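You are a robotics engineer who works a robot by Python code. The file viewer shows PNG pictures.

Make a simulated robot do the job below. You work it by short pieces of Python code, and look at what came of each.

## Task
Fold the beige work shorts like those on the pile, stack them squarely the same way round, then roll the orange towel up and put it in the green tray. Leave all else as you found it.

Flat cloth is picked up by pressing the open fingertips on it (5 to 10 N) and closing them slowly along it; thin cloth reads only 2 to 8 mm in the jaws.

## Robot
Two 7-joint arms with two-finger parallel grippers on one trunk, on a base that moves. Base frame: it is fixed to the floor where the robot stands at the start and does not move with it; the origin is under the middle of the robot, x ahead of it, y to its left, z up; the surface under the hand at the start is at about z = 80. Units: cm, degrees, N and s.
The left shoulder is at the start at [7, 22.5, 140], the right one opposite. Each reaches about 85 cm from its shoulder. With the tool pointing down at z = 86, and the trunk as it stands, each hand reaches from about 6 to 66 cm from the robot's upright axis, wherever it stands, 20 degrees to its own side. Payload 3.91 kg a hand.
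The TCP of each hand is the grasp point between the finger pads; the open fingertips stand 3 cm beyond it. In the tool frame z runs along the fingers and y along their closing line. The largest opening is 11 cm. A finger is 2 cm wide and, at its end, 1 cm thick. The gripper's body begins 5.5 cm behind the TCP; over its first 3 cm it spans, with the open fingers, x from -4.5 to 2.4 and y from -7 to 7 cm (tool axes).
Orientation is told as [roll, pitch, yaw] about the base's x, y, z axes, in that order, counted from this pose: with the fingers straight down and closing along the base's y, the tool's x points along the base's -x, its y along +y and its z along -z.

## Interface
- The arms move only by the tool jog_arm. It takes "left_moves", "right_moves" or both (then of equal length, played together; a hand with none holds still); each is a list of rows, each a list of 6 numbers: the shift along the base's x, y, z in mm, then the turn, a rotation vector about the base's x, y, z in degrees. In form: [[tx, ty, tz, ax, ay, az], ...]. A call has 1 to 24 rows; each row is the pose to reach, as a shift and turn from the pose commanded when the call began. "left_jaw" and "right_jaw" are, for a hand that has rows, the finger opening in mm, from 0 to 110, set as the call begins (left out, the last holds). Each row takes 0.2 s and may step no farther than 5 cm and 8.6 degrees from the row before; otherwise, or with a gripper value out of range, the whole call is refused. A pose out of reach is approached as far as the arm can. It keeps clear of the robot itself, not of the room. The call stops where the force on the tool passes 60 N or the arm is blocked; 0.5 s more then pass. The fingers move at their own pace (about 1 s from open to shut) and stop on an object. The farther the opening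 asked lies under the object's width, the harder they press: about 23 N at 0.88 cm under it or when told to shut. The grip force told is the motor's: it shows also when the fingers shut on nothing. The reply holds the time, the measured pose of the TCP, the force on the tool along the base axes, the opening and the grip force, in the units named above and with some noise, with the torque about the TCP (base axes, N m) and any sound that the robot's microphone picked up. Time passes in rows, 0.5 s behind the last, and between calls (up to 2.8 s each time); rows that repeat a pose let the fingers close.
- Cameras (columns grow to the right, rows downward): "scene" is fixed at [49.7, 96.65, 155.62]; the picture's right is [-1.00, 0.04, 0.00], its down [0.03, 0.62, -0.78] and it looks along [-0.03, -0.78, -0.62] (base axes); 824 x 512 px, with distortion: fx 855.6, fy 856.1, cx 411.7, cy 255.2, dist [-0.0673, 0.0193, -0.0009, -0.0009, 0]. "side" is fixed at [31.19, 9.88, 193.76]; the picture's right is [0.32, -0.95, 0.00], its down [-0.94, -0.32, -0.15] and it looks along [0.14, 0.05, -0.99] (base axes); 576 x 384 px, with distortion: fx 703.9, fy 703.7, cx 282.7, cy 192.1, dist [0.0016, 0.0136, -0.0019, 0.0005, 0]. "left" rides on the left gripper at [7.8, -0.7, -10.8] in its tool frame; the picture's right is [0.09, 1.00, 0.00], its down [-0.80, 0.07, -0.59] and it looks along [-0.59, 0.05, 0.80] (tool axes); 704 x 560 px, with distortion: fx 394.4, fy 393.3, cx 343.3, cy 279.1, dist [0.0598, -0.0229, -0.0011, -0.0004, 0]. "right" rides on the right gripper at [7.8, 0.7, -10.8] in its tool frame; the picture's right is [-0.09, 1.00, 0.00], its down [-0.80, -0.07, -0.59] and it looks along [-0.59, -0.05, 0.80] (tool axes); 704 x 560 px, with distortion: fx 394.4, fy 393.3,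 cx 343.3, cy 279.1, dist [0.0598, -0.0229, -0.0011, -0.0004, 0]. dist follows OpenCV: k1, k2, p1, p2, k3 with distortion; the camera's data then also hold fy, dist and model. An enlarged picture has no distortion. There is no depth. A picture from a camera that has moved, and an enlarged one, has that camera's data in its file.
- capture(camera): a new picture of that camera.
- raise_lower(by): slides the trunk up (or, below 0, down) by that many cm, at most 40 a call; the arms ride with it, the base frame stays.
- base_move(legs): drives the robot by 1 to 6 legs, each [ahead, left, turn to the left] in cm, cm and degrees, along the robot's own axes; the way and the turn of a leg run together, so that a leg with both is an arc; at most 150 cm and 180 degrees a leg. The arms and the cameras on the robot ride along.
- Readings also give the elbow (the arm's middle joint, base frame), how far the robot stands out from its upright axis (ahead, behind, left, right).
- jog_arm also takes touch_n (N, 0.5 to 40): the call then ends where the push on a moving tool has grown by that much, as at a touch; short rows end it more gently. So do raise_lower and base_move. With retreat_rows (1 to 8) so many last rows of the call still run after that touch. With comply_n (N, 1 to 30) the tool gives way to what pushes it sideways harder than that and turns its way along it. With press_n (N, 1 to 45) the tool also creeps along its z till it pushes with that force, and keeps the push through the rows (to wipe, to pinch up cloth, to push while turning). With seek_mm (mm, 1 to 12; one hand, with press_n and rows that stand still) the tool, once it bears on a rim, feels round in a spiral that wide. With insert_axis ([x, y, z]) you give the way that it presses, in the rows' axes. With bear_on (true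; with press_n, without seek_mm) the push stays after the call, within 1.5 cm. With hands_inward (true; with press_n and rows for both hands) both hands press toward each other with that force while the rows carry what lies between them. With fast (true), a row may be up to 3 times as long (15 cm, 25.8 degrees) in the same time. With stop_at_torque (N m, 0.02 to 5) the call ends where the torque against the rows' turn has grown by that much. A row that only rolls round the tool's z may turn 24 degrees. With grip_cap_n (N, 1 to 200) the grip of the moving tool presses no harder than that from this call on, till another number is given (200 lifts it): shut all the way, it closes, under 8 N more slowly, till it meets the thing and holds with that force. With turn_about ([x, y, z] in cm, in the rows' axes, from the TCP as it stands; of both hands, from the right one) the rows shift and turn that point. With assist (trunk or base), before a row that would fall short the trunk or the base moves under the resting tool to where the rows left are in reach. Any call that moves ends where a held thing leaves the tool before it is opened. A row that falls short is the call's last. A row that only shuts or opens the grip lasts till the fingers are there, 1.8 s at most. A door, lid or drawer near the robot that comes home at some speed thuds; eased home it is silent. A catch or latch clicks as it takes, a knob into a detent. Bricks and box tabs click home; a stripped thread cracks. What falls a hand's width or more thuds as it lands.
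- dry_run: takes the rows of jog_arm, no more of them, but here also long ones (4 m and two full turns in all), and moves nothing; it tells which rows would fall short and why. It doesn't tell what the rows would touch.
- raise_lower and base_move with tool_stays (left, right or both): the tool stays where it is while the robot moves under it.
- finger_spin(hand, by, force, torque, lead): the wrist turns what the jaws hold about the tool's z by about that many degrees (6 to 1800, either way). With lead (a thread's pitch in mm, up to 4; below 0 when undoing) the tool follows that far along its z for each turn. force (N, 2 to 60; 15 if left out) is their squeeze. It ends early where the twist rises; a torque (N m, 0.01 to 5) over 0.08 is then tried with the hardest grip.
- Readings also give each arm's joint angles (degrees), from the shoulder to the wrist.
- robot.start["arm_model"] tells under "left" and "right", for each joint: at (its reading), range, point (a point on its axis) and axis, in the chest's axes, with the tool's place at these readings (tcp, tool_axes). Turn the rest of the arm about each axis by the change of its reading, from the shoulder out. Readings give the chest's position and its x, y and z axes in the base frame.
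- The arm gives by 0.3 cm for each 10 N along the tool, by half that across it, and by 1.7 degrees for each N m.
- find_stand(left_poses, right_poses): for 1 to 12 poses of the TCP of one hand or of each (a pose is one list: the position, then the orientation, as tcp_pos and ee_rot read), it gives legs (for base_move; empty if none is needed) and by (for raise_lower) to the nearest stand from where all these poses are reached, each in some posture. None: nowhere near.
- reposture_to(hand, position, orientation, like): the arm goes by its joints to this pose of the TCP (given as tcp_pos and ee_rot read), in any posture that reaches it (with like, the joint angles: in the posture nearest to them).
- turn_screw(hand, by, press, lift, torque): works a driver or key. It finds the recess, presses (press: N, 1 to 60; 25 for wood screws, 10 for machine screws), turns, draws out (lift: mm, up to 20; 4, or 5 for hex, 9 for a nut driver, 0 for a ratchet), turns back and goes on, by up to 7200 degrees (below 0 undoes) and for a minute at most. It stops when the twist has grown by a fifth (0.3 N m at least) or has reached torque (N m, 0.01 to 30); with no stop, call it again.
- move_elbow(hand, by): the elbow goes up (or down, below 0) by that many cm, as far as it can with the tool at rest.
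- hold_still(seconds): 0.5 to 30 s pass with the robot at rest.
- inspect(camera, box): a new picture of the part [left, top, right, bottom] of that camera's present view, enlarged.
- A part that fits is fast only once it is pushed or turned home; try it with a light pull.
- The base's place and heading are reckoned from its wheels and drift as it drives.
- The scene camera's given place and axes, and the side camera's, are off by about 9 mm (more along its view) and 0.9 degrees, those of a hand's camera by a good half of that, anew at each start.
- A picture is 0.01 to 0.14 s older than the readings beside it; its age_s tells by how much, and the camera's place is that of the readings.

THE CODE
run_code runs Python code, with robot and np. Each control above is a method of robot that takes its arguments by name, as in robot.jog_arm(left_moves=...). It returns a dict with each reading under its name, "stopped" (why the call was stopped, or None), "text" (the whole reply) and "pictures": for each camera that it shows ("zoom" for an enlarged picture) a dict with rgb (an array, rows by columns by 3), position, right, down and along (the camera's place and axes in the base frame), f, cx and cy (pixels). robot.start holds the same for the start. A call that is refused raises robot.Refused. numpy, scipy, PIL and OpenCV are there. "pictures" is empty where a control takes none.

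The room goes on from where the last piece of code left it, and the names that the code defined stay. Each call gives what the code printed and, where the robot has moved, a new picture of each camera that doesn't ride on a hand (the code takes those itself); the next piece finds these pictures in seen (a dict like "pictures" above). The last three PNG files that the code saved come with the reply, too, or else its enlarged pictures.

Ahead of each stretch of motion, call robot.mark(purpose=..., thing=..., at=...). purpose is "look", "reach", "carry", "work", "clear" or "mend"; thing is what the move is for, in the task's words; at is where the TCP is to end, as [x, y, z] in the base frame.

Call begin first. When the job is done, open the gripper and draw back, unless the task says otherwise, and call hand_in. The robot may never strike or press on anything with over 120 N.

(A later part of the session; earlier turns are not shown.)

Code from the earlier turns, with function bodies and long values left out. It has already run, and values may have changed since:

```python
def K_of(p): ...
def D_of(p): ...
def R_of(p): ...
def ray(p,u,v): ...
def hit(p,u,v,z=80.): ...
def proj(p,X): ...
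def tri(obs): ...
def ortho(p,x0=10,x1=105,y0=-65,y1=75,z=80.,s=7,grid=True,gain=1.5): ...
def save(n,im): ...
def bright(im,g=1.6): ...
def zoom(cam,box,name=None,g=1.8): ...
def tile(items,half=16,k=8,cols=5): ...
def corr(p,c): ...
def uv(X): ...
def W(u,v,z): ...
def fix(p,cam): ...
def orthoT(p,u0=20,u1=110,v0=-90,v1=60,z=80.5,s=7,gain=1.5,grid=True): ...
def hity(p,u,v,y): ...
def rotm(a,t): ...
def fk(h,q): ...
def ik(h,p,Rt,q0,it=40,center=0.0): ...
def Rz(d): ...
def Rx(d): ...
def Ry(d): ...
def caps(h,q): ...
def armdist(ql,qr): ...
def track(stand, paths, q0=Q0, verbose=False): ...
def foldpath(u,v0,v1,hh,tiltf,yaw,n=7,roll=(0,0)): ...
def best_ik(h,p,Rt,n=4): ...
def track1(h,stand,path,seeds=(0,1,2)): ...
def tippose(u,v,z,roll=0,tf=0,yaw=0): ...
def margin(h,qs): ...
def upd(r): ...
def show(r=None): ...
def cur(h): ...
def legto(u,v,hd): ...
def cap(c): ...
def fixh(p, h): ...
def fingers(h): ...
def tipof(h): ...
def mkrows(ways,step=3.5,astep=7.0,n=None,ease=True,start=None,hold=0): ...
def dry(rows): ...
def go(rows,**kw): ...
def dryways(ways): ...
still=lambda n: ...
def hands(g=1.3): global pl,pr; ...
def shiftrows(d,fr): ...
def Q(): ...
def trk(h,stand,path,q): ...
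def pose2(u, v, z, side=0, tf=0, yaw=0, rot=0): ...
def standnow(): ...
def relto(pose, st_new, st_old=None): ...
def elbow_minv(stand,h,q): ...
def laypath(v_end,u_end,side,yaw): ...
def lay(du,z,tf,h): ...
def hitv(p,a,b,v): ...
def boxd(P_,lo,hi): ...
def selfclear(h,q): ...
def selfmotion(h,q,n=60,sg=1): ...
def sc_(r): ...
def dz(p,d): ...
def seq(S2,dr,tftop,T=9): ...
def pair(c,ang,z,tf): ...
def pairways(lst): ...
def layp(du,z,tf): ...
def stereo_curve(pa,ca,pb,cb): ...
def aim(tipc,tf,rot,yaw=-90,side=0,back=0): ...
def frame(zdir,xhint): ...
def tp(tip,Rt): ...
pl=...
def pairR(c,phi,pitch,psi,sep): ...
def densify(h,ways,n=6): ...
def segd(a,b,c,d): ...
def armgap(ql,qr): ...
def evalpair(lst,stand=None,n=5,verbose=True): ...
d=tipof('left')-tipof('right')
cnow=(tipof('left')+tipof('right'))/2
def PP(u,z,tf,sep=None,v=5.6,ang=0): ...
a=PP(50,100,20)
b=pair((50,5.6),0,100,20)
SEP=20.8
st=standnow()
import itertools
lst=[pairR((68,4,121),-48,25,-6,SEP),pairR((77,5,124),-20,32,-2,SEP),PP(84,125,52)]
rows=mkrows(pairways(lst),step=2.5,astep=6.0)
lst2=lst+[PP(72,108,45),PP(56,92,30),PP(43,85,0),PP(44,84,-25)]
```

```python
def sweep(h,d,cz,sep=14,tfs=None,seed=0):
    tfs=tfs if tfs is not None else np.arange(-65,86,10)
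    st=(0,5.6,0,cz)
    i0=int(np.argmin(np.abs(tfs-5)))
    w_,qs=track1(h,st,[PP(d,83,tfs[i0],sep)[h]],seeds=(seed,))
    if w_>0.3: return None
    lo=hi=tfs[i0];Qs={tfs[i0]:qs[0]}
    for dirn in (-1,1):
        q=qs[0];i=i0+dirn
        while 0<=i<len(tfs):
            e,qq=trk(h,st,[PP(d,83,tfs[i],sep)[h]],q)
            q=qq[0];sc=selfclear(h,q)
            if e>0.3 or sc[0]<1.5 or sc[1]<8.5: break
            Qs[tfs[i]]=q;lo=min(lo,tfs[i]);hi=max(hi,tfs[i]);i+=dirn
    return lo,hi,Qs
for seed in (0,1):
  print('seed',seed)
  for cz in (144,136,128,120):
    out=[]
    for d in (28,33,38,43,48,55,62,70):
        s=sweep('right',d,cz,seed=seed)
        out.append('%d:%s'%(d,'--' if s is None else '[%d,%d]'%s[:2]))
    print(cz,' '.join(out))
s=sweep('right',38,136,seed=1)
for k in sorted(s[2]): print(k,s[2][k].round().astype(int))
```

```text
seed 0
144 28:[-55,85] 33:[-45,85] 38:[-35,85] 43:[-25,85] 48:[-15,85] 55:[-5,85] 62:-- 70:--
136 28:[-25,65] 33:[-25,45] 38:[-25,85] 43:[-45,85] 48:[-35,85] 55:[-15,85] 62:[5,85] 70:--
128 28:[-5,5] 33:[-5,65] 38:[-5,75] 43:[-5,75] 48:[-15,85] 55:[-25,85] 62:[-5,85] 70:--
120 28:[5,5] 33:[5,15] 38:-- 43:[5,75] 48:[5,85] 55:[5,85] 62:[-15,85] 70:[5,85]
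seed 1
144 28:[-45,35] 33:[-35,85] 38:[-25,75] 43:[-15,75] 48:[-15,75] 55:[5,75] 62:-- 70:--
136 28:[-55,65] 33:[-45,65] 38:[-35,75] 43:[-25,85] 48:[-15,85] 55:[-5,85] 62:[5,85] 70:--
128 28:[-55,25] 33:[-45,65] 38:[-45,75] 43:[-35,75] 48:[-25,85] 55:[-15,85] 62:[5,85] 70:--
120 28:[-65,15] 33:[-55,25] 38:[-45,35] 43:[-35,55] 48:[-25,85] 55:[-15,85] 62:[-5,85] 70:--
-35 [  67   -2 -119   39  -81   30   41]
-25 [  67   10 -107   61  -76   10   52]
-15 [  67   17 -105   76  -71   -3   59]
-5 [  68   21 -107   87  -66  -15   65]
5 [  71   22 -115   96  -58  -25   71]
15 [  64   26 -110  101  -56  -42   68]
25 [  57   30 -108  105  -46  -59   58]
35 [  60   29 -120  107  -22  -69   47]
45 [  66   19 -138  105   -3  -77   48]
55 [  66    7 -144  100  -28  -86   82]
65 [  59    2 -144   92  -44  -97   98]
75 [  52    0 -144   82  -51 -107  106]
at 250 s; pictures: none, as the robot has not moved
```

```python
lst=[pairR((67,4,121),-48,26,-6,SEP),pairR((74,5,124),-20,34,-2,SEP),PP(80,125,50)]
rows=mkrows(pairways(lst),step=2.2,astep=5.5)
r=dry(rows)
assert 'every row' in r['text']
robot.mark(purpose='work',thing='orange towel',at=list(map(float,W(*lst[-1]['right'][0]))))
r=go(rows)
hands(1.2)
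```

```text
DRY 16 every row is in reach
t 254.1 stopped: None | base uv [6.5 5.6] hd -0.1 chest z 143.94
  left tip [ 79.98  16.01 124.99] dir [ 0.77 -0.   -0.64] y [0.64 0.   0.77] w 0.3 F [-0.9 -0.3 -0.4] q [114, 22, -123, 83, -44, -20, 61] elb [ 40.  37. 154.]
  right tip [ 80.    -4.76 125.03] dir [ 0.77 -0.   -0.64] y [-0.64 -0.   -0.77] w 0.3 F [-0.4 -0.5 -2.1] q [39, -3, -22, 85, 25, -74, -94] elb [ 33. -15. 122.]
   ["left joints allow a turn about the tool's z of: [250.0, -290.0]", "right joints allow a turn about the tool's z of: [40.0, -250.0]"]
Traceback (most recent call last):
  File "code121", line 7, in <module>
    hands(1.2)
    ~~~~~^^^^^
  File "code22", line 10, in hands
    pl=fixh(cap('left'),'left');pr=fixh(cap('right'),'right')
  File "code18", line 5, in fixh
    Rrel=R_of(p).T@R_of(p0)
                   ~~~~^^^^
  File "code2", line 7, in R_of
    return np.array([p['right'],p['down'],p['along']],float)
                     ~^^^^^^^^^
TypeError: tuple indices must be integers or slices, not str
at 255 s; pictures: scene, side
```

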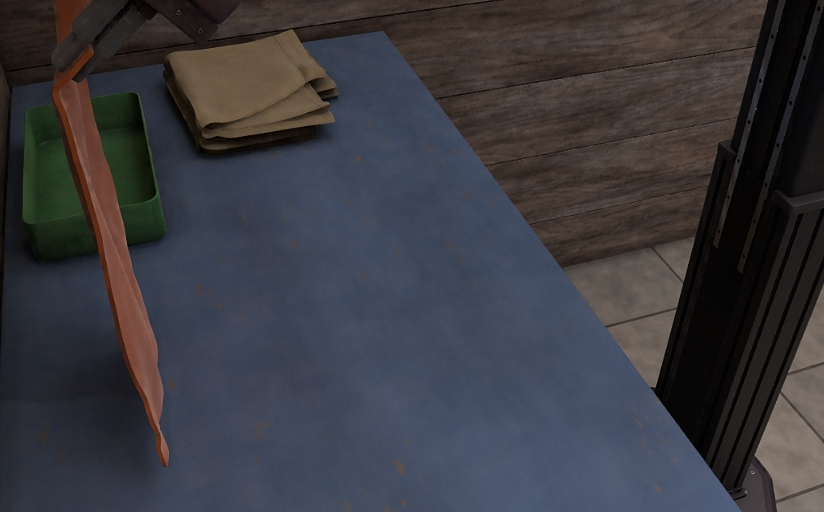

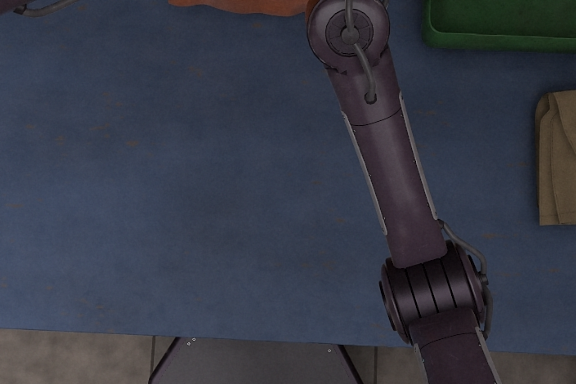

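```python
import types
used=set()
for n,f in list(globals().items()):
    if isinstance(f,types.FunctionType) and f.__globals__ is globals():
        st_=[f.__code__]
        while st_:
            c_=st_.pop();used|={x for x in c_.co_names if x in globals() and not callable(globals()[x])};st_+= [k for k in c_.co_consts if isinstance(k,types.CodeType)]
print(sorted(used))
```

```text
['C', 'CE', 'Image', 'MD', 'P', 'R0', 'RT', 'SEEDS', 'SEP', 'ST', 'T', 'U', 'V', 'Z', 'ang', 'av', 'cv2', 'items', 'np', 'pl', 'pr', 'rng', 'robot']
at 255 s; pictures: none, as the robot has not moved
```

```python
P=robot.start['pictures'];print(P.keys())
hands(1.2)
ps=cap('scene')
# lower-left corner of the towel lies at v about 17.8
def hitv(p,x,y,v):
    a=uv(hit(p,x,y,80));b=uv(hit(p,x,y,100));t=(v-a[1])/(b[1]-a[1]);return a+t*(b-a)
print(hitv(ps,166,466,17.8), hitv(ps,57,95,17.8))
zs=fix(zoom('scene',[0,200,300,500],'z.png',1.4),'scene')
```

```text
dict_keys(['scene', 'right', 'left', 'side'])
[81.18689896 17.8        79.7719293 ] [ 81.32621676  17.8        124.04615391]
at 256 s; pictures: l.png, r.png, z.png
```

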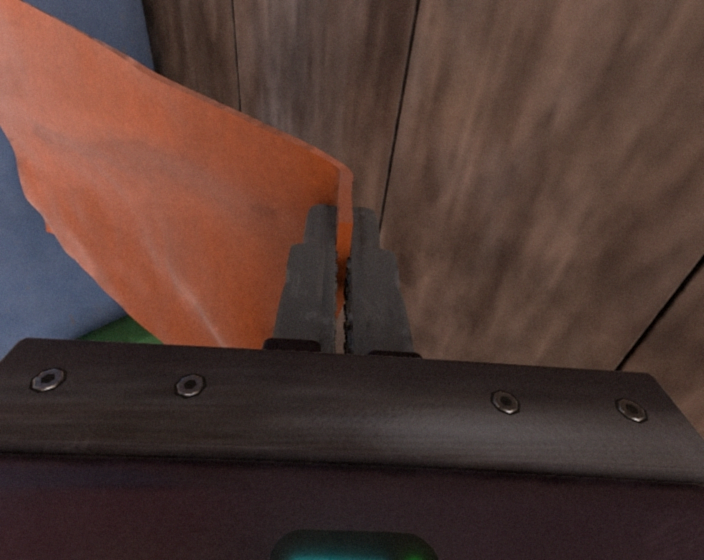

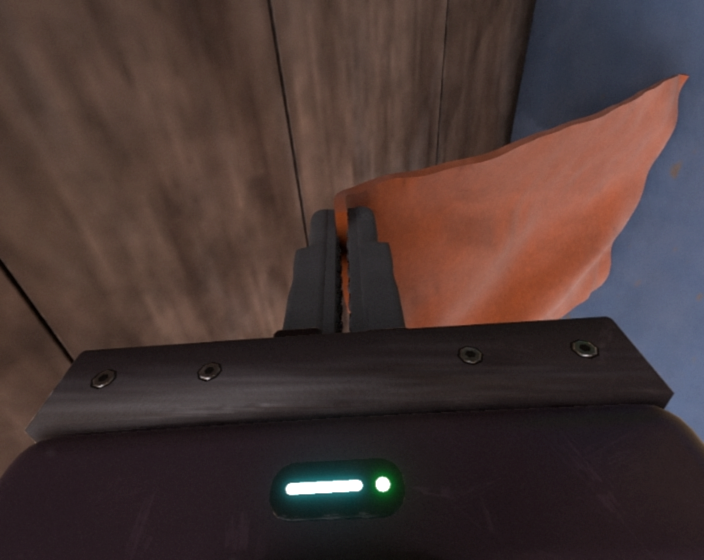

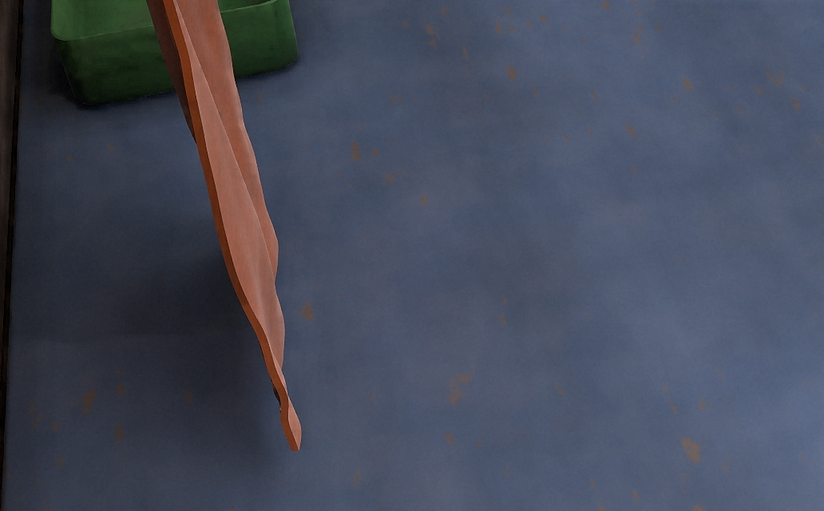

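```python
lst=[PP(74,122.5,47),PP(60,108,37),PP(46,94,23),PP(37.5,86,8),PP(36,83.6,0)]
o=evalpair(lst+[PP(36.3,83.0,-25),PP(36.6,82.5,-42)])
dryways(pairways(lst+[PP(36.3,83.0,-25),PP(36.6,82.5,-42)]))
rows=mkrows(pairways(lst),step=2.9,astep=6)
r=dry(rows)
```

```text
err 0.05 0.05
   [ 87  33 -86  92 -62 -41  47] [ 31   7 -26  98   5 -81 -69] gap 10.8 [25.9 14.9] [13.4 12.7]
   [ 68  39 -87 109 -64 -52  55] [  9  20 -34 113   2 -79 -53] gap 10.8 [21.1 14.2] [11.5 11.7]
   [ 41  42 -83 110 -51 -60  41] [ -6  29 -42 113   1 -73 -41] gap 10.8 [14.6 12.9] [ 9.1 11.5]
   [ 22  38 -71 102 -52 -58  31] [-14  24 -36 105 -17 -73 -32] gap 10.8 [13.9 12.7] [10.8 11.1]
   [ 18  33 -64  93 -62 -54  31] [-13  17 -28  97 -35 -75 -24] gap 10.8 [15.1 13.1] [12.  10.4]
   [ 41  20 -81  64 -80 -20  41] [  -4   -8   -5   77  -34 -100  -49] gap 10.8 [18.  16.1] [6.5 9.3]
   [  51   -7 -124   20  -80   34   29] [   9  -10   -1   55  -19 -108  -63] gap 10.4 [11.5 18.5] [4.9 9.8]
DRY every row is in reach
DRY 23 every row is in reach
at 256 s; pictures: scene, side
```

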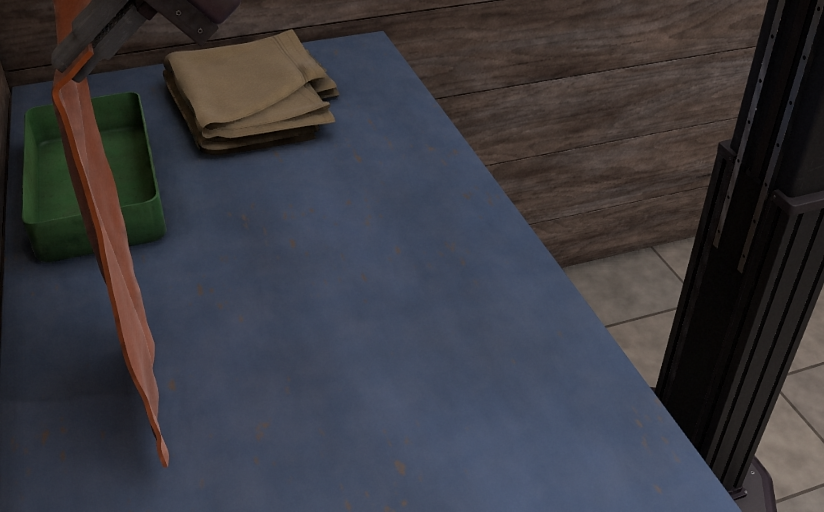

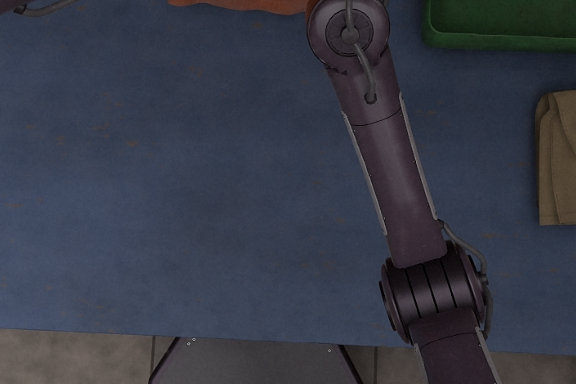

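```python
robot.mark(purpose='work',thing='orange towel',at=list(map(float,W(*lst[-1]['right'][0]))))
r=go(rows)
hands(1.2)
ps=cap('scene')
save('o.png',orthoT(ps,25,95,-20,30,80.4,10,1.4))
```

```text
t 261.4 stopped: None | base uv [6.5 5.6] hd -0.1 chest z 144.01
  left tip [36.08 16.   83.59] dir [-0. -0. -1.] y [ 1.  0. -0.] w 0.3 F [ 0.5 -0.4  0.6] q [64, 25, -124, 96, -46, -28, 68] elb [ 38.  39. 131.]
  right tip [35.96 -4.85 83.62] dir [-0.01  0.   -1.  ] y [-1.    0.    0.01] w 0.3 F [0.6 1.2 0. ] q [-20, 4, -27, 98, 26, -77, -89] elb [  4. -18. 115.]
   ["left joints allow a turn about the tool's z of: [250.0, -290.0]", "right joints allow a turn about the tool's z of: [50.0, -250.0]"]
at 261 s; pictures: scene, side, l.png, r.png, o.png
```

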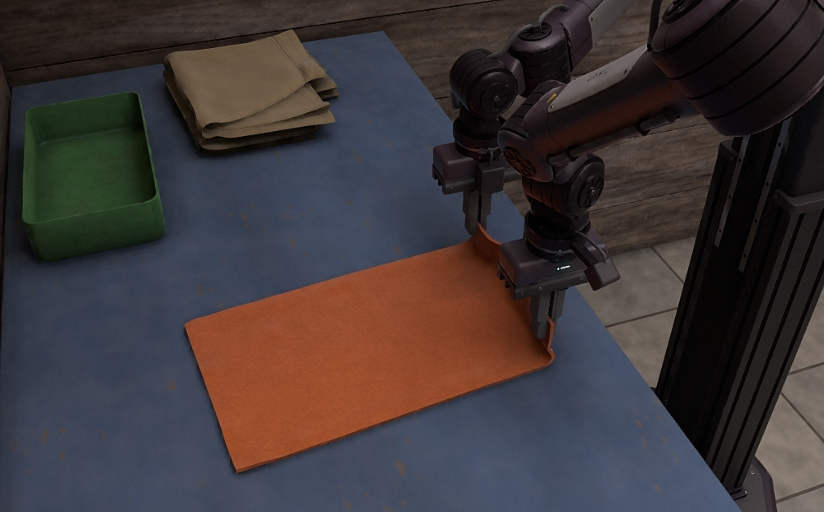

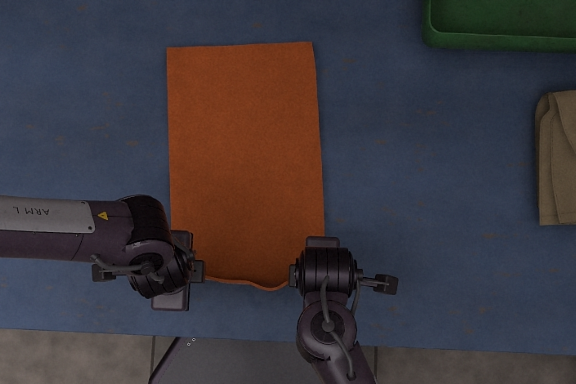

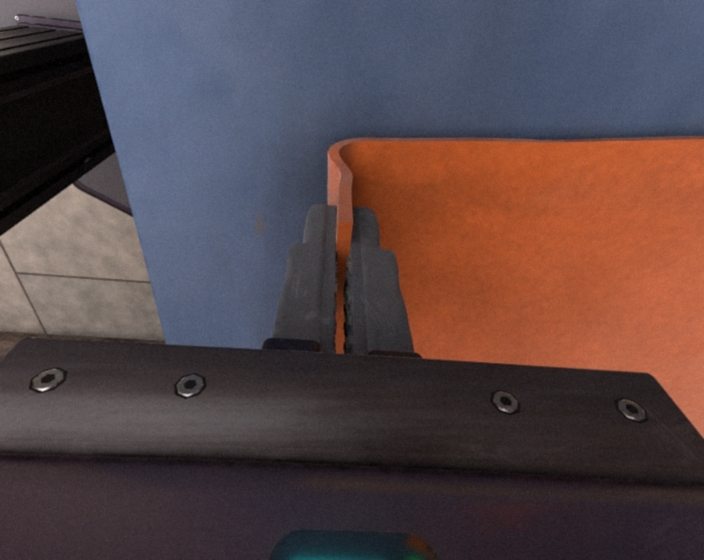

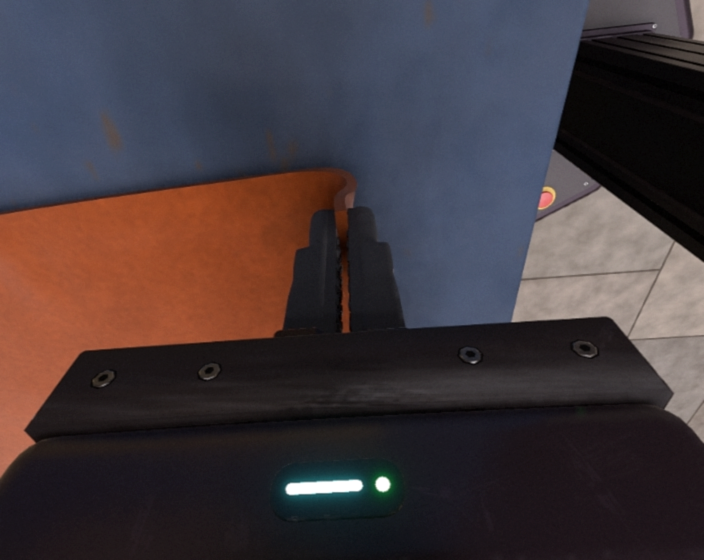

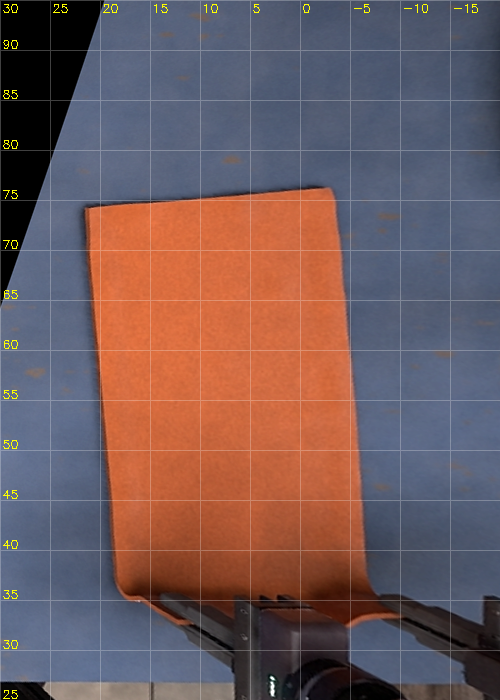

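```python
zs1=fix(zoom('scene',[490,290,610,390],'z1.png',1.6),'scene')
zs2=fix(zoom('scene',[430,190,550,290],'z2.png',1.6),'scene')
zd=fix(zoom('side',[160,210,350,330],'z3.png',1.6),'side')
```

```text
at 261 s; pictures: z1.png, z2.png, z3.png
```

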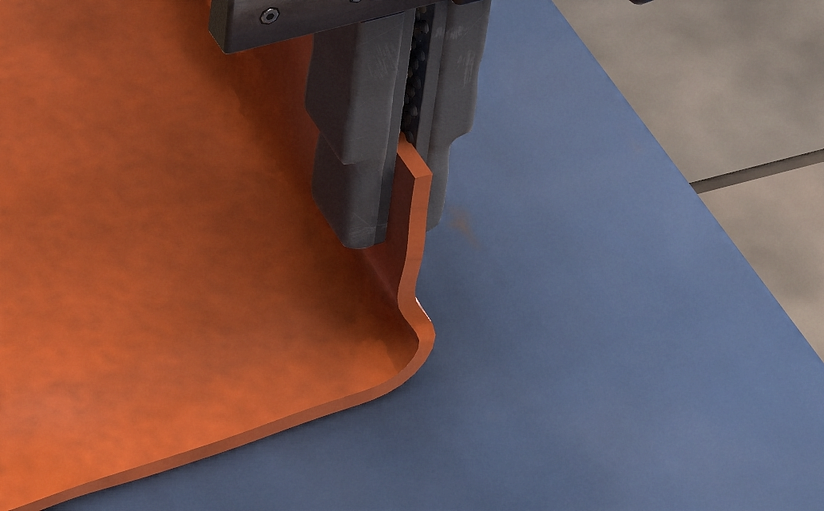

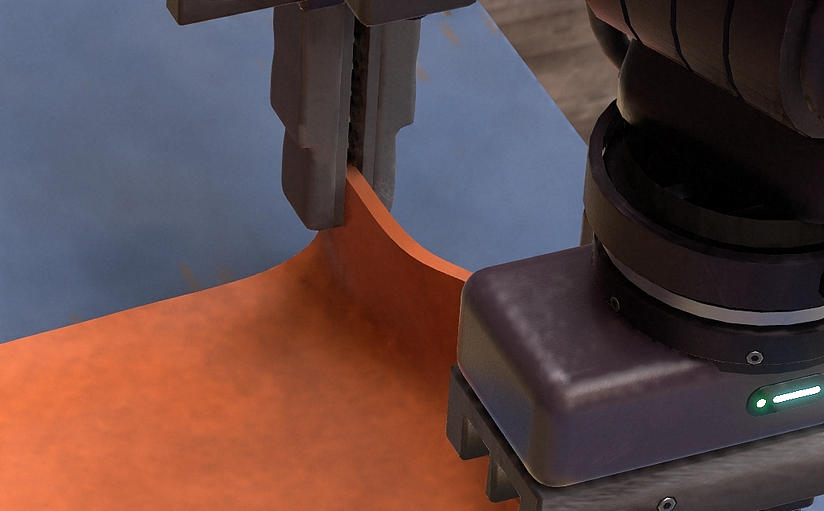

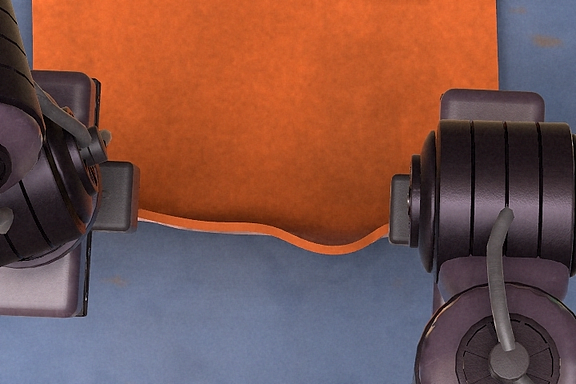

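```python
ROT=4.5
AX=np.array([np.cos(np.radians(ROT)),np.sin(np.radians(ROT)),0]);BX=np.array([-AX[1],AX[0],0])
def curlpose(ul,zl,tf,frac=1.0,sep=21.2):
    L=pose2(ul,16.0,zl,0,tf,-90,ROT*frac);zt=L[1][:,2]
    b=Rz(ROT*frac)@np.array([0,1,0])
    tipR=np.array([ul,16.0,zl])-b*(20.85+(sep-20.85)*frac)-zt*1.6*frac
    return {'left':L,'right':pose2(*tipR,0,tf,90,ROT*frac)}
lst=[curlpose(35.9,83.0,-22,0.55),curlpose(35.9,82.2,-44,1.0)]
print([ (p['right'][0]+3*p['right'][1][:,2]).round(2) for p in lst])
rows=mkrows(pairways(lst),step=2.5,astep=6)
r=dry(rows)
evalpair(lst)
```

```text
[array([37.14, -5.01, 83.82]), array([38.67, -5.05, 83.35])]
DRY 9 every row is in reach
err 0.05 0.05
   [ 48  23 -96  72 -71 -12  50] [ -6  -3 -18  82   6 -99 -80] gap 11.1 [18.9 16.9] [ 8.  12.1]
   [  50   -8 -129   19  -78   42   33] [  15   -9   -9   49   -1 -109  -79] gap 9.8 [11.1 18.5] [ 4.9 11.2]
at 261 s; pictures: scene, side
```

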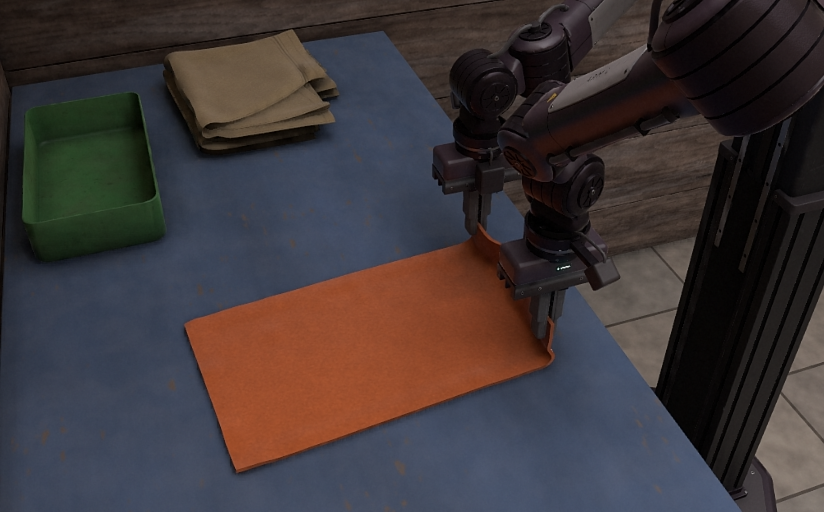

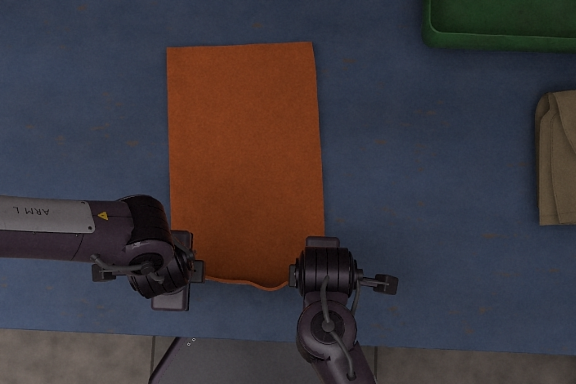

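```python
robot.mark(purpose='work',thing='orange towel',at=list(map(float,W(*lst[-1]['left'][0]))))
r=go(rows)
hands(1.2)
zs1=fix(zoom('scene',[440,230,620,410],'z1.png',1.6),'scene')
```

```text
t 264.4 stopped: None | base uv [6.5 5.6] hd -0.1 chest z 144.0
  left tip [35.82 16.02 82.19] dir [-0.69 -0.05 -0.72] y [ 0.72  0.05 -0.69] w 0.3 F [-0.8  0.4 -0.1] q [55, -3, -131, 32, -71, 42, 43] elb [ 37.  25. 126.]
  right tip [38.57 -5.08 83.39] dir [-0.67 -0.05 -0.74] y [-0.74 -0.06  0.68] w 0.3 F [ 0.3  1.2 -2.2] q [14, -8, -15, 52, 16, -109, -93] elb [ 22. -12. 116.]
   ["left joints allow a turn about the tool's z of: [230.0, -140.0]", "right joints allow a turn about the tool's z of: [20.0, -20.0]"]
at 265 s; pictures: scene, side, l.png, r.png, z1.png
```

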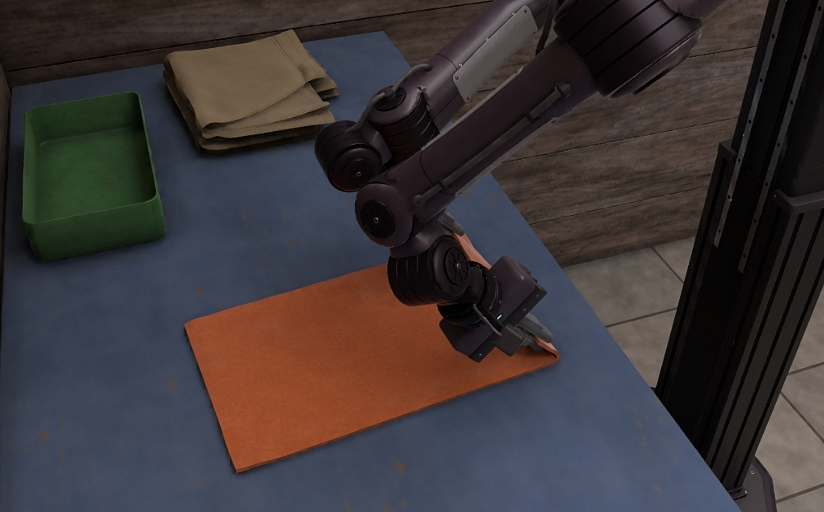

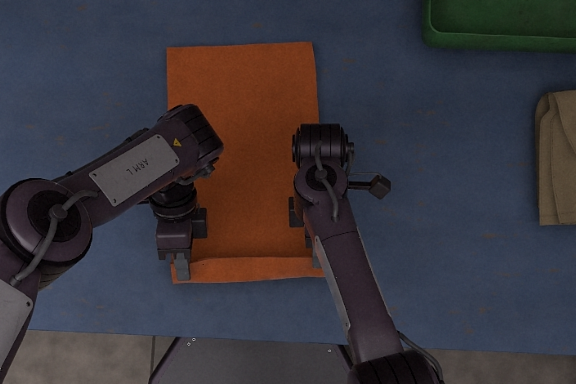

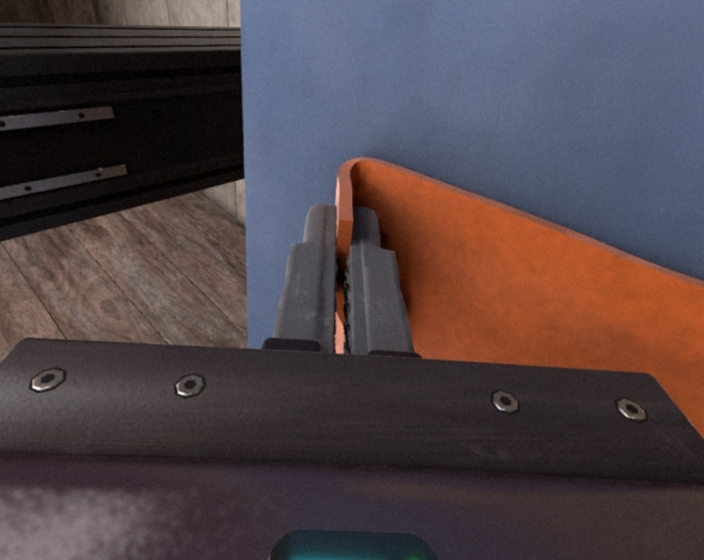

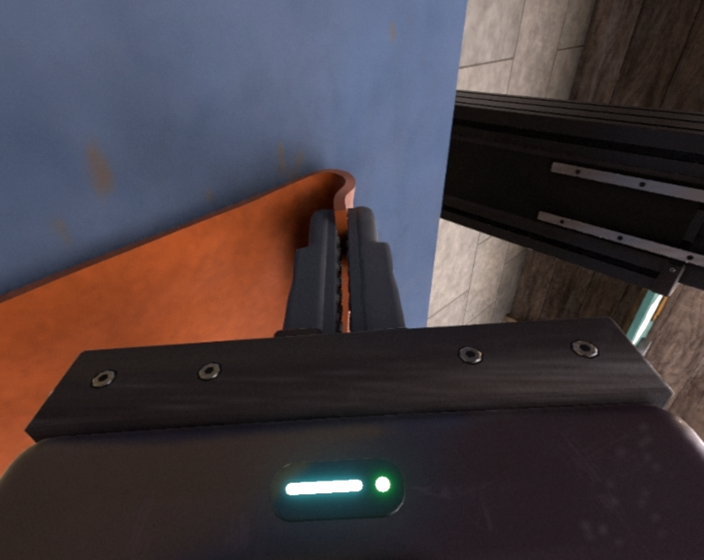

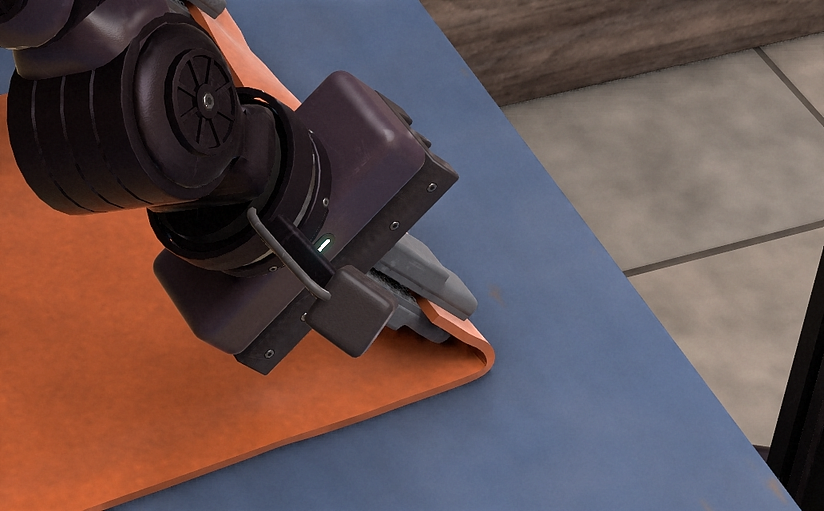

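```python
def LP(s,t,z,tf,h):
    # s along the towel's axis, t across it (to the left), from the point (36,5.6)
    p=np.array([36,5.6,0])+AX*s+BX*t
    return pose2(p[0],p[1],z,0,tf,-90 if h=='left' else 90,ROT)
def st_of(p): q=np.array(p)-[36,5.6,0];return np.array([q@AX,q@BX,p[2]])
print(st_of(tipof('left')),st_of(tipof('right')))
s0,t0,_=st_of(tipof('left'))
w=[LP(s0+1.8,t0,82.2,-41,'left'),LP(s0+4.3,t0,82.0,-35,'left'),LP(s0+5.3,t0-0.3,83.2,-29,'left'),LP(s0+4.8,t0-1,86.5,-20,'left')]
rows=mkrows({'left':w},step=1.3,astep=5)
rows['left_moves']=still(2)+rows['left_moves']
r=dry(rows)
assert 'every row' in r['text']
robot.mark(purpose='work',thing='orange towel',at=list(map(float,W(*w[-1][0]))))
r=go(rows,left_jaw=13)
hands(1.2)
zs1=fix(zoom('scene',[440,230,620,410],'z1.png',1.6),'scene')
```

```text
[ 0.63780887 10.39766484 82.19472261] [  1.72727931 -10.85024563  83.38817136]
DRY 11 every row is in reach
t 268.4 stopped: None | base uv [6.5 5.6] hd -0.1 chest z 143.9
  left tip [40.66 15.31 86.48] dir [-0.35 -0.03 -0.94] y [ 0.93  0.07 -0.35] w 1.31 F [-0.6 -0.6 -0.3] q [67, 19, -116, 76, -62, 4, 63] elb [ 39.  36. 132.]
  right tip [38.58 -5.06 83.4 ] dir [-0.67 -0.05 -0.74] y [-0.74 -0.06  0.68] w 0.3 F [ 0.3  1.4 -1.9] q [14, -8, -15, 52, 16, -109, -93] elb [ 22. -12. 116.]
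   ["left joints allow a turn about the tool's z of: [250.0, -120.0]"]
at 268 s; pictures: scene, side, l.png, r.png, z1.png
```

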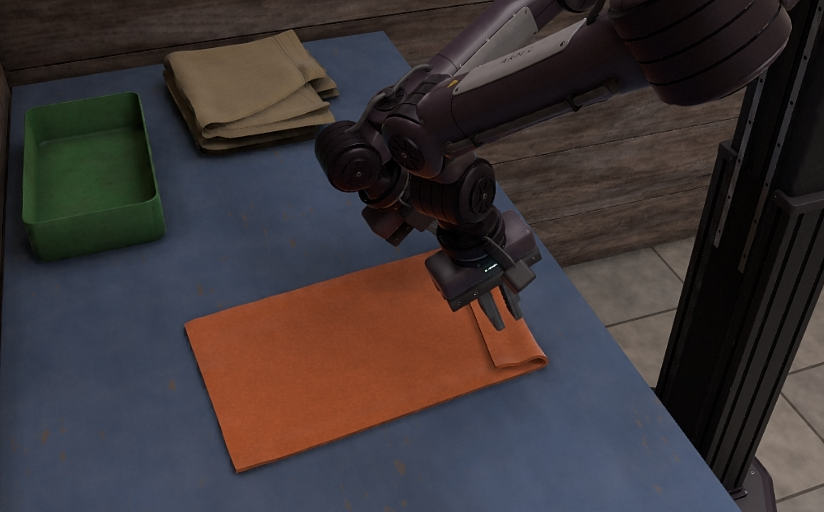

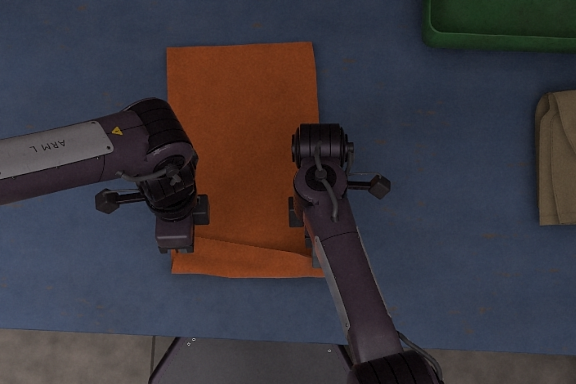

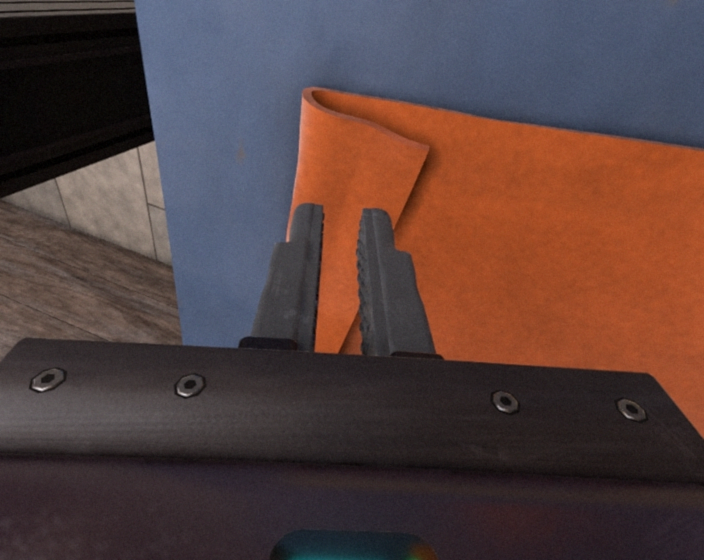

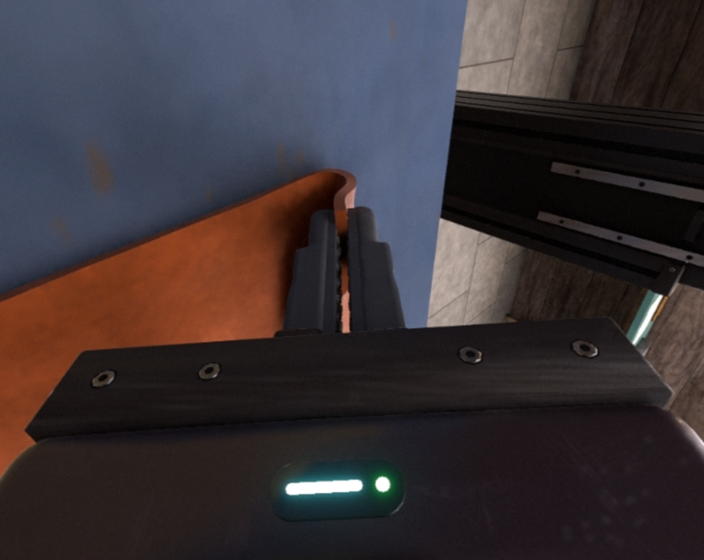

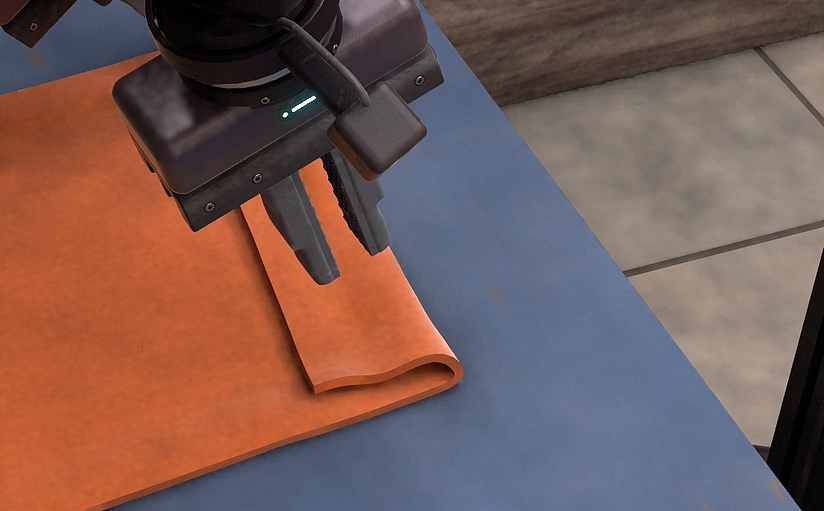

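```python
zl=fixh(zoom('left',[270,60,470,220],'zl.png',1.3),'left')
c1=tri([(pl,430,147),(zs1,314,389)]);print('corner',st_of(uv(c1[0])),c1[1])
c2=tri([(pl,303,96),(zs1,463,370)]);print('bend',st_of(uv(c2[0])),c2[1])
pd=cap('side');ps=cap('scene')
for nm,(x,y,z) in dict(farL=(166,46,80.4),farR=(313,41,80.4),bendL=(172,274,81),bendM=(245,278,81),bendR=(318,277,81),edgeL=(198,236,81.5),edgeM=(250,245,82.5),edgeR=(305,255,84)).items():
    print(nm,st_of(uv(hit(pd,x,y,z))).round(2))
for nm,(x,y,z) in dict(farL=(236,470,80.3),farR=(185,322,80.4)).items():
    print('scene',nm,st_of(uv(hit(ps,x,y,z))).round(2))
```

```text
corner [ 7.67364182 11.6869799  81.50043756] [0.30079238412045833, 0.30079238412045656]
bend [ 1.35255765 12.85152575 81.29010997] [0.21797534467316065, 0.2179753446731573]
farL [39.45 12.69 80.4 ]
farR [ 39.34 -12.09  80.4 ]
bendL [ 1.21 12.29 81.  ]
bendM [ 0.1   0.68 81.  ]
bendR [ -0.23 -10.95  81.  ]
edgeL [ 7.07  7.95 81.5 ]
edgeM [ 5.21 -0.35 82.5 ]
edgeR [ 3.17 -8.93 84.  ]
scene farL [39.31 12.5  80.3 ]
scene farR [ 39.26 -11.95  80.4 ]
at 268 s; pictures: zl.png
```

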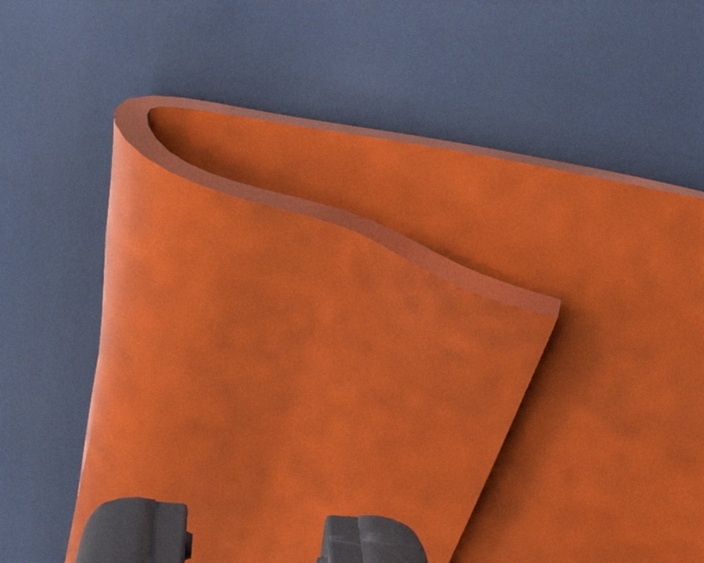

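```python
sr,tr,_=st_of(tipof('right'))
wl=[LP(4.9,8.2,86.0,-10,'left'),LP(4.5,6.7,84.5,0,'left')]
wr=[LP(3.7,tr,82.9,-38,'right'),LP(5.5,tr,82.0,-35,'right')]
rows=mkrows({'left':wl,'right':wr},step=1.3,astep=5)
r=dry(rows)
assert 'every row' in r['text']
robot.mark(purpose='work',thing='orange towel',at=list(map(float,W(*wr[-1][0]))))
r=go(rows,left_jaw=88)
w=[LP(6.8,tr,82.0,-32,'right'),LP(8.3,tr,82.1,-28,'right'),LP(8.9,tr+0.3,83.4,-23,'right'),LP(8,tr+1,86,-16,'right')]
rows=mkrows({'right':w},step=1.3,astep=5)
rows['right_moves']=still(2)+rows['right_moves']
r=dry(rows)
assert 'every row' in r['text']
r=go(rows,right_jaw=13)
hands(1.2)
zs1=fix(zoom('scene',[420,220,620,410],'z1.png',1.6),'scene')
```

```text
DRY 6 right hand would fall short: row 3, 4, 5, 6 (row 3: the arm would meet the robot's body; short by 0.6 cm and 1.0 degrees; another posture of the arm reaches the last pose; with assist the robot looks for a place from which the rows are in reach)
Traceback (most recent call last):
  File "code131", line 6, in <module>
    assert 'every row' in r['text']
           ^^^^^^^^^^^^^^^^^^^^^^^^
AssertionError
at 268 s; pictures: scene, side
```

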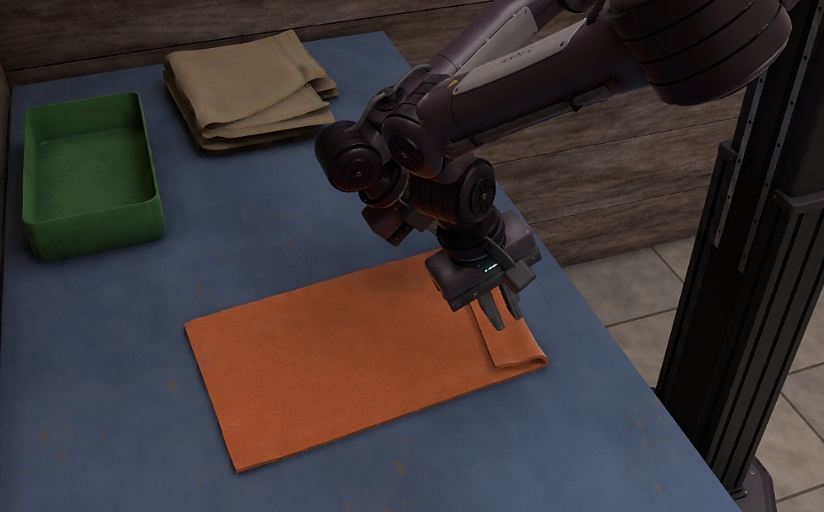

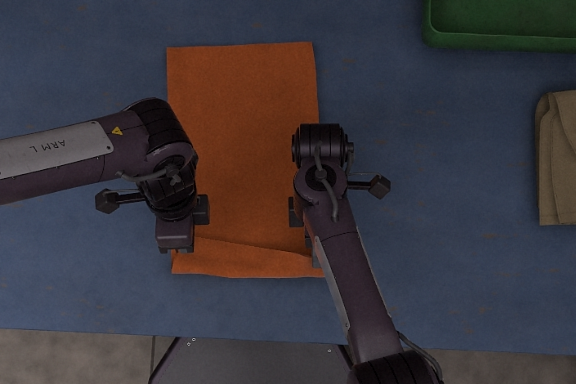

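```python
dry(mkrows({'right':wr},step=1.3,astep=5))
for tl in (7.5,8.5):
    dry(mkrows({'left':[LP(4.9,9.0,86.0,-10,'left'),LP(4.5,tl,84.5,0,'left')],'right':wr},step=1.3,astep=5))
wr2=[LP(3.7,tr,82.9,-35,'right'),LP(5.5,tr,82.0,-30,'right')]
dry(mkrows({'right':wr2},step=1.3,astep=5))
dry(mkrows({'left':wl,'right':wr2},step=1.3,astep=5))
for sep in (12.6,14,15.5):
    for tfe in (-30,-40):
        print(sep,tfe);dryways({'left':[LP(4.5,0.3+sep/2,84.5,-10,'left'),LP(4.5,0.3+sep/2,80.6,0,'left'),LP(1.6,0.3+sep/2,80.6,0,'left'),LP(-1,0.3+sep/2,81.6,tfe,'left')],
         'right':[LP(7,-9,85,-16,'right'),LP(4.5,0.3-sep/2,80.6,0,'right'),LP(1.6,0.3-sep/2,80.6,0,'right'),LP(-1,0.3-sep/2,81.6,tfe,'right')]})
```

```text
DRY 5 right hand would fall short: row 3, 4, 5 (row 3: the arm would meet the robot's body; short by 1.0 cm and 2.0 degrees; another posture of the arm reaches the last pose; with assist the robot looks for a place from which the rows are in reach)
DRY 6 right hand would fall short: row 3, 4, 5, 6 (row 3: the arm would meet the robot's body; short by 0.6 cm and 1.0 degrees; another posture of the arm reaches the last pose; with assist the robot looks for a place from which the rows are in reach)
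DRY 6 right hand would fall short: row 3, 4, 5, 6 (row 3: the arm would meet the robot's body; short by 0.6 cm and 1.0 degrees; another posture of the arm reaches the last pose; with assist the robot looks for a place from which the rows are in reach)
DRY 5 every row is in reach
DRY 6 every row is in reach
12.6 -30
DRY every row is in reach
12.6 -40
DRY right hand would fall short: row 4 (row 4: the arm would meet the robot's body; short by 0.2 cm and 12.0 degrees; the last pose is in reach with the trunk moved by -5.0 cm; with assist the robot looks for a place from which the rows are in reach)
14 -30
DRY every row is in reach
14 -40
DRY right hand would fall short: row 4 (row 4: the arm would meet the robot's body; short by 0.2 cm and 9.0 degrees; the last pose is in reach with the trunk moved by -5.0 cm; with assist the robot looks for a place from which the rows are in reach)
15.5 -30
DRY every row is in reach
15.5 -40
DRY right hand would fall short: row 4 (row 4: the arm would meet the robot's body; short by 0.1 cm and 6.0 degrees; the last pose is in reach with the trunk moved by -5.0 cm; with assist the robot looks for a place from which the rows are in reach)
at 268 s; pictures: scene, side
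```

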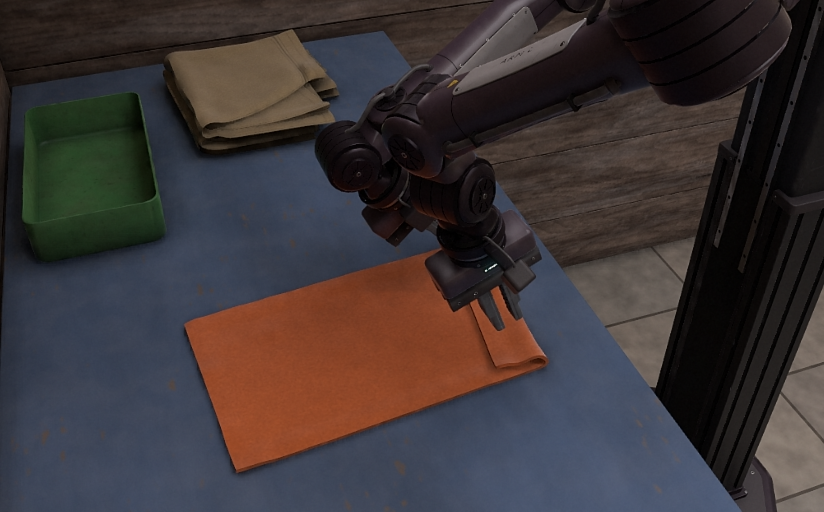

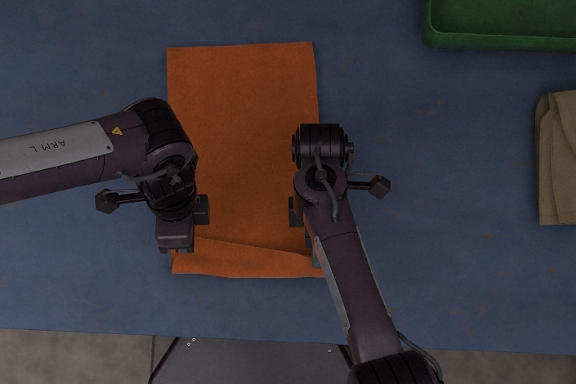

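```python
wr=[LP(3.7,tr,82.9,-35,'right'),LP(5.6,tr,82.0,-30,'right')]
rows=mkrows({'left':wl,'right':wr},step=1.3,astep=5)
r=dry(rows)
assert 'every row' in r['text']
robot.mark(purpose='work',thing='orange towel',at=list(map(float,W(*wr[-1][0]))))
r=go(rows,left_jaw=88)
w=[LP(6.9,tr,81.8,-26,'right'),LP(8.5,tr,81.8,-22,'right'),LP(9.1,tr+0.3,83.2,-18,'right'),LP(8,tr+1,86,-12,'right')]
rows=mkrows({'right':w},step=1.3,astep=5)
rows['right_moves']=still(2)+rows['right_moves']
r=dry(rows)
assert 'every row' in r['text']
r=go(rows,right_jaw=13)
hands(1.2)
zs1=fix(zoom('scene',[420,220,620,410],'z1.png',1.6),'scene')
```

```text
DRY 6 every row is in reach
t 270.1 stopped: None | base uv [6.5 5.6] hd -0.1 chest z 143.9
  left tip [39.95 12.69 84.54] dir [-0.  0. -1.] y [ 1.    0.08 -0.  ] w 8.86 F [-1.3 -0.1  0. ] q [64, 20, -118, 89, -52, -24, 72] elb [ 39.  36. 130.]
  right tip [42.45 -4.69 82.03] dir [-0.5  -0.04 -0.87] y [-0.86 -0.07  0.5 ] w 0.3 F [0.9 0.7 0.2] q [12, -8, -16, 57, 15, -100, -93] elb [ 21. -12. 115.]
   ["left joints allow a turn about the tool's z of: [260.0, -280.0]", "right joints allow a turn about the tool's z of: [10.0, -170.0]"]
DRY 10 every row is in reach
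t 273.2 stopped: None | base uv [6.5 5.6] hd -0.1 chest z 143.9
  left tip [39.89 12.65 84.58] dir [-0.  0. -1.] y [ 1.    0.08 -0.  ] w 8.86 F [-1.  -0.6 -0.9] q [64, 20, -118, 89, -52, -24, 72] elb [ 39.  36. 130.]
  right tip [44.69 -3.59 85.9 ] dir [-0.21 -0.02 -0.98] y [-0.97 -0.08  0.21] w 1.29 F [ 0.4  0.3 -1.9] q [1, -3, -22, 80, 17, -94, -90] elb [ 16. -15. 114.]
   ["right joints allow a turn about the tool's z of: [110.0, -170.0]"]
at 273 s; pictures: scene, side, l.png, r.png, z1.png
```

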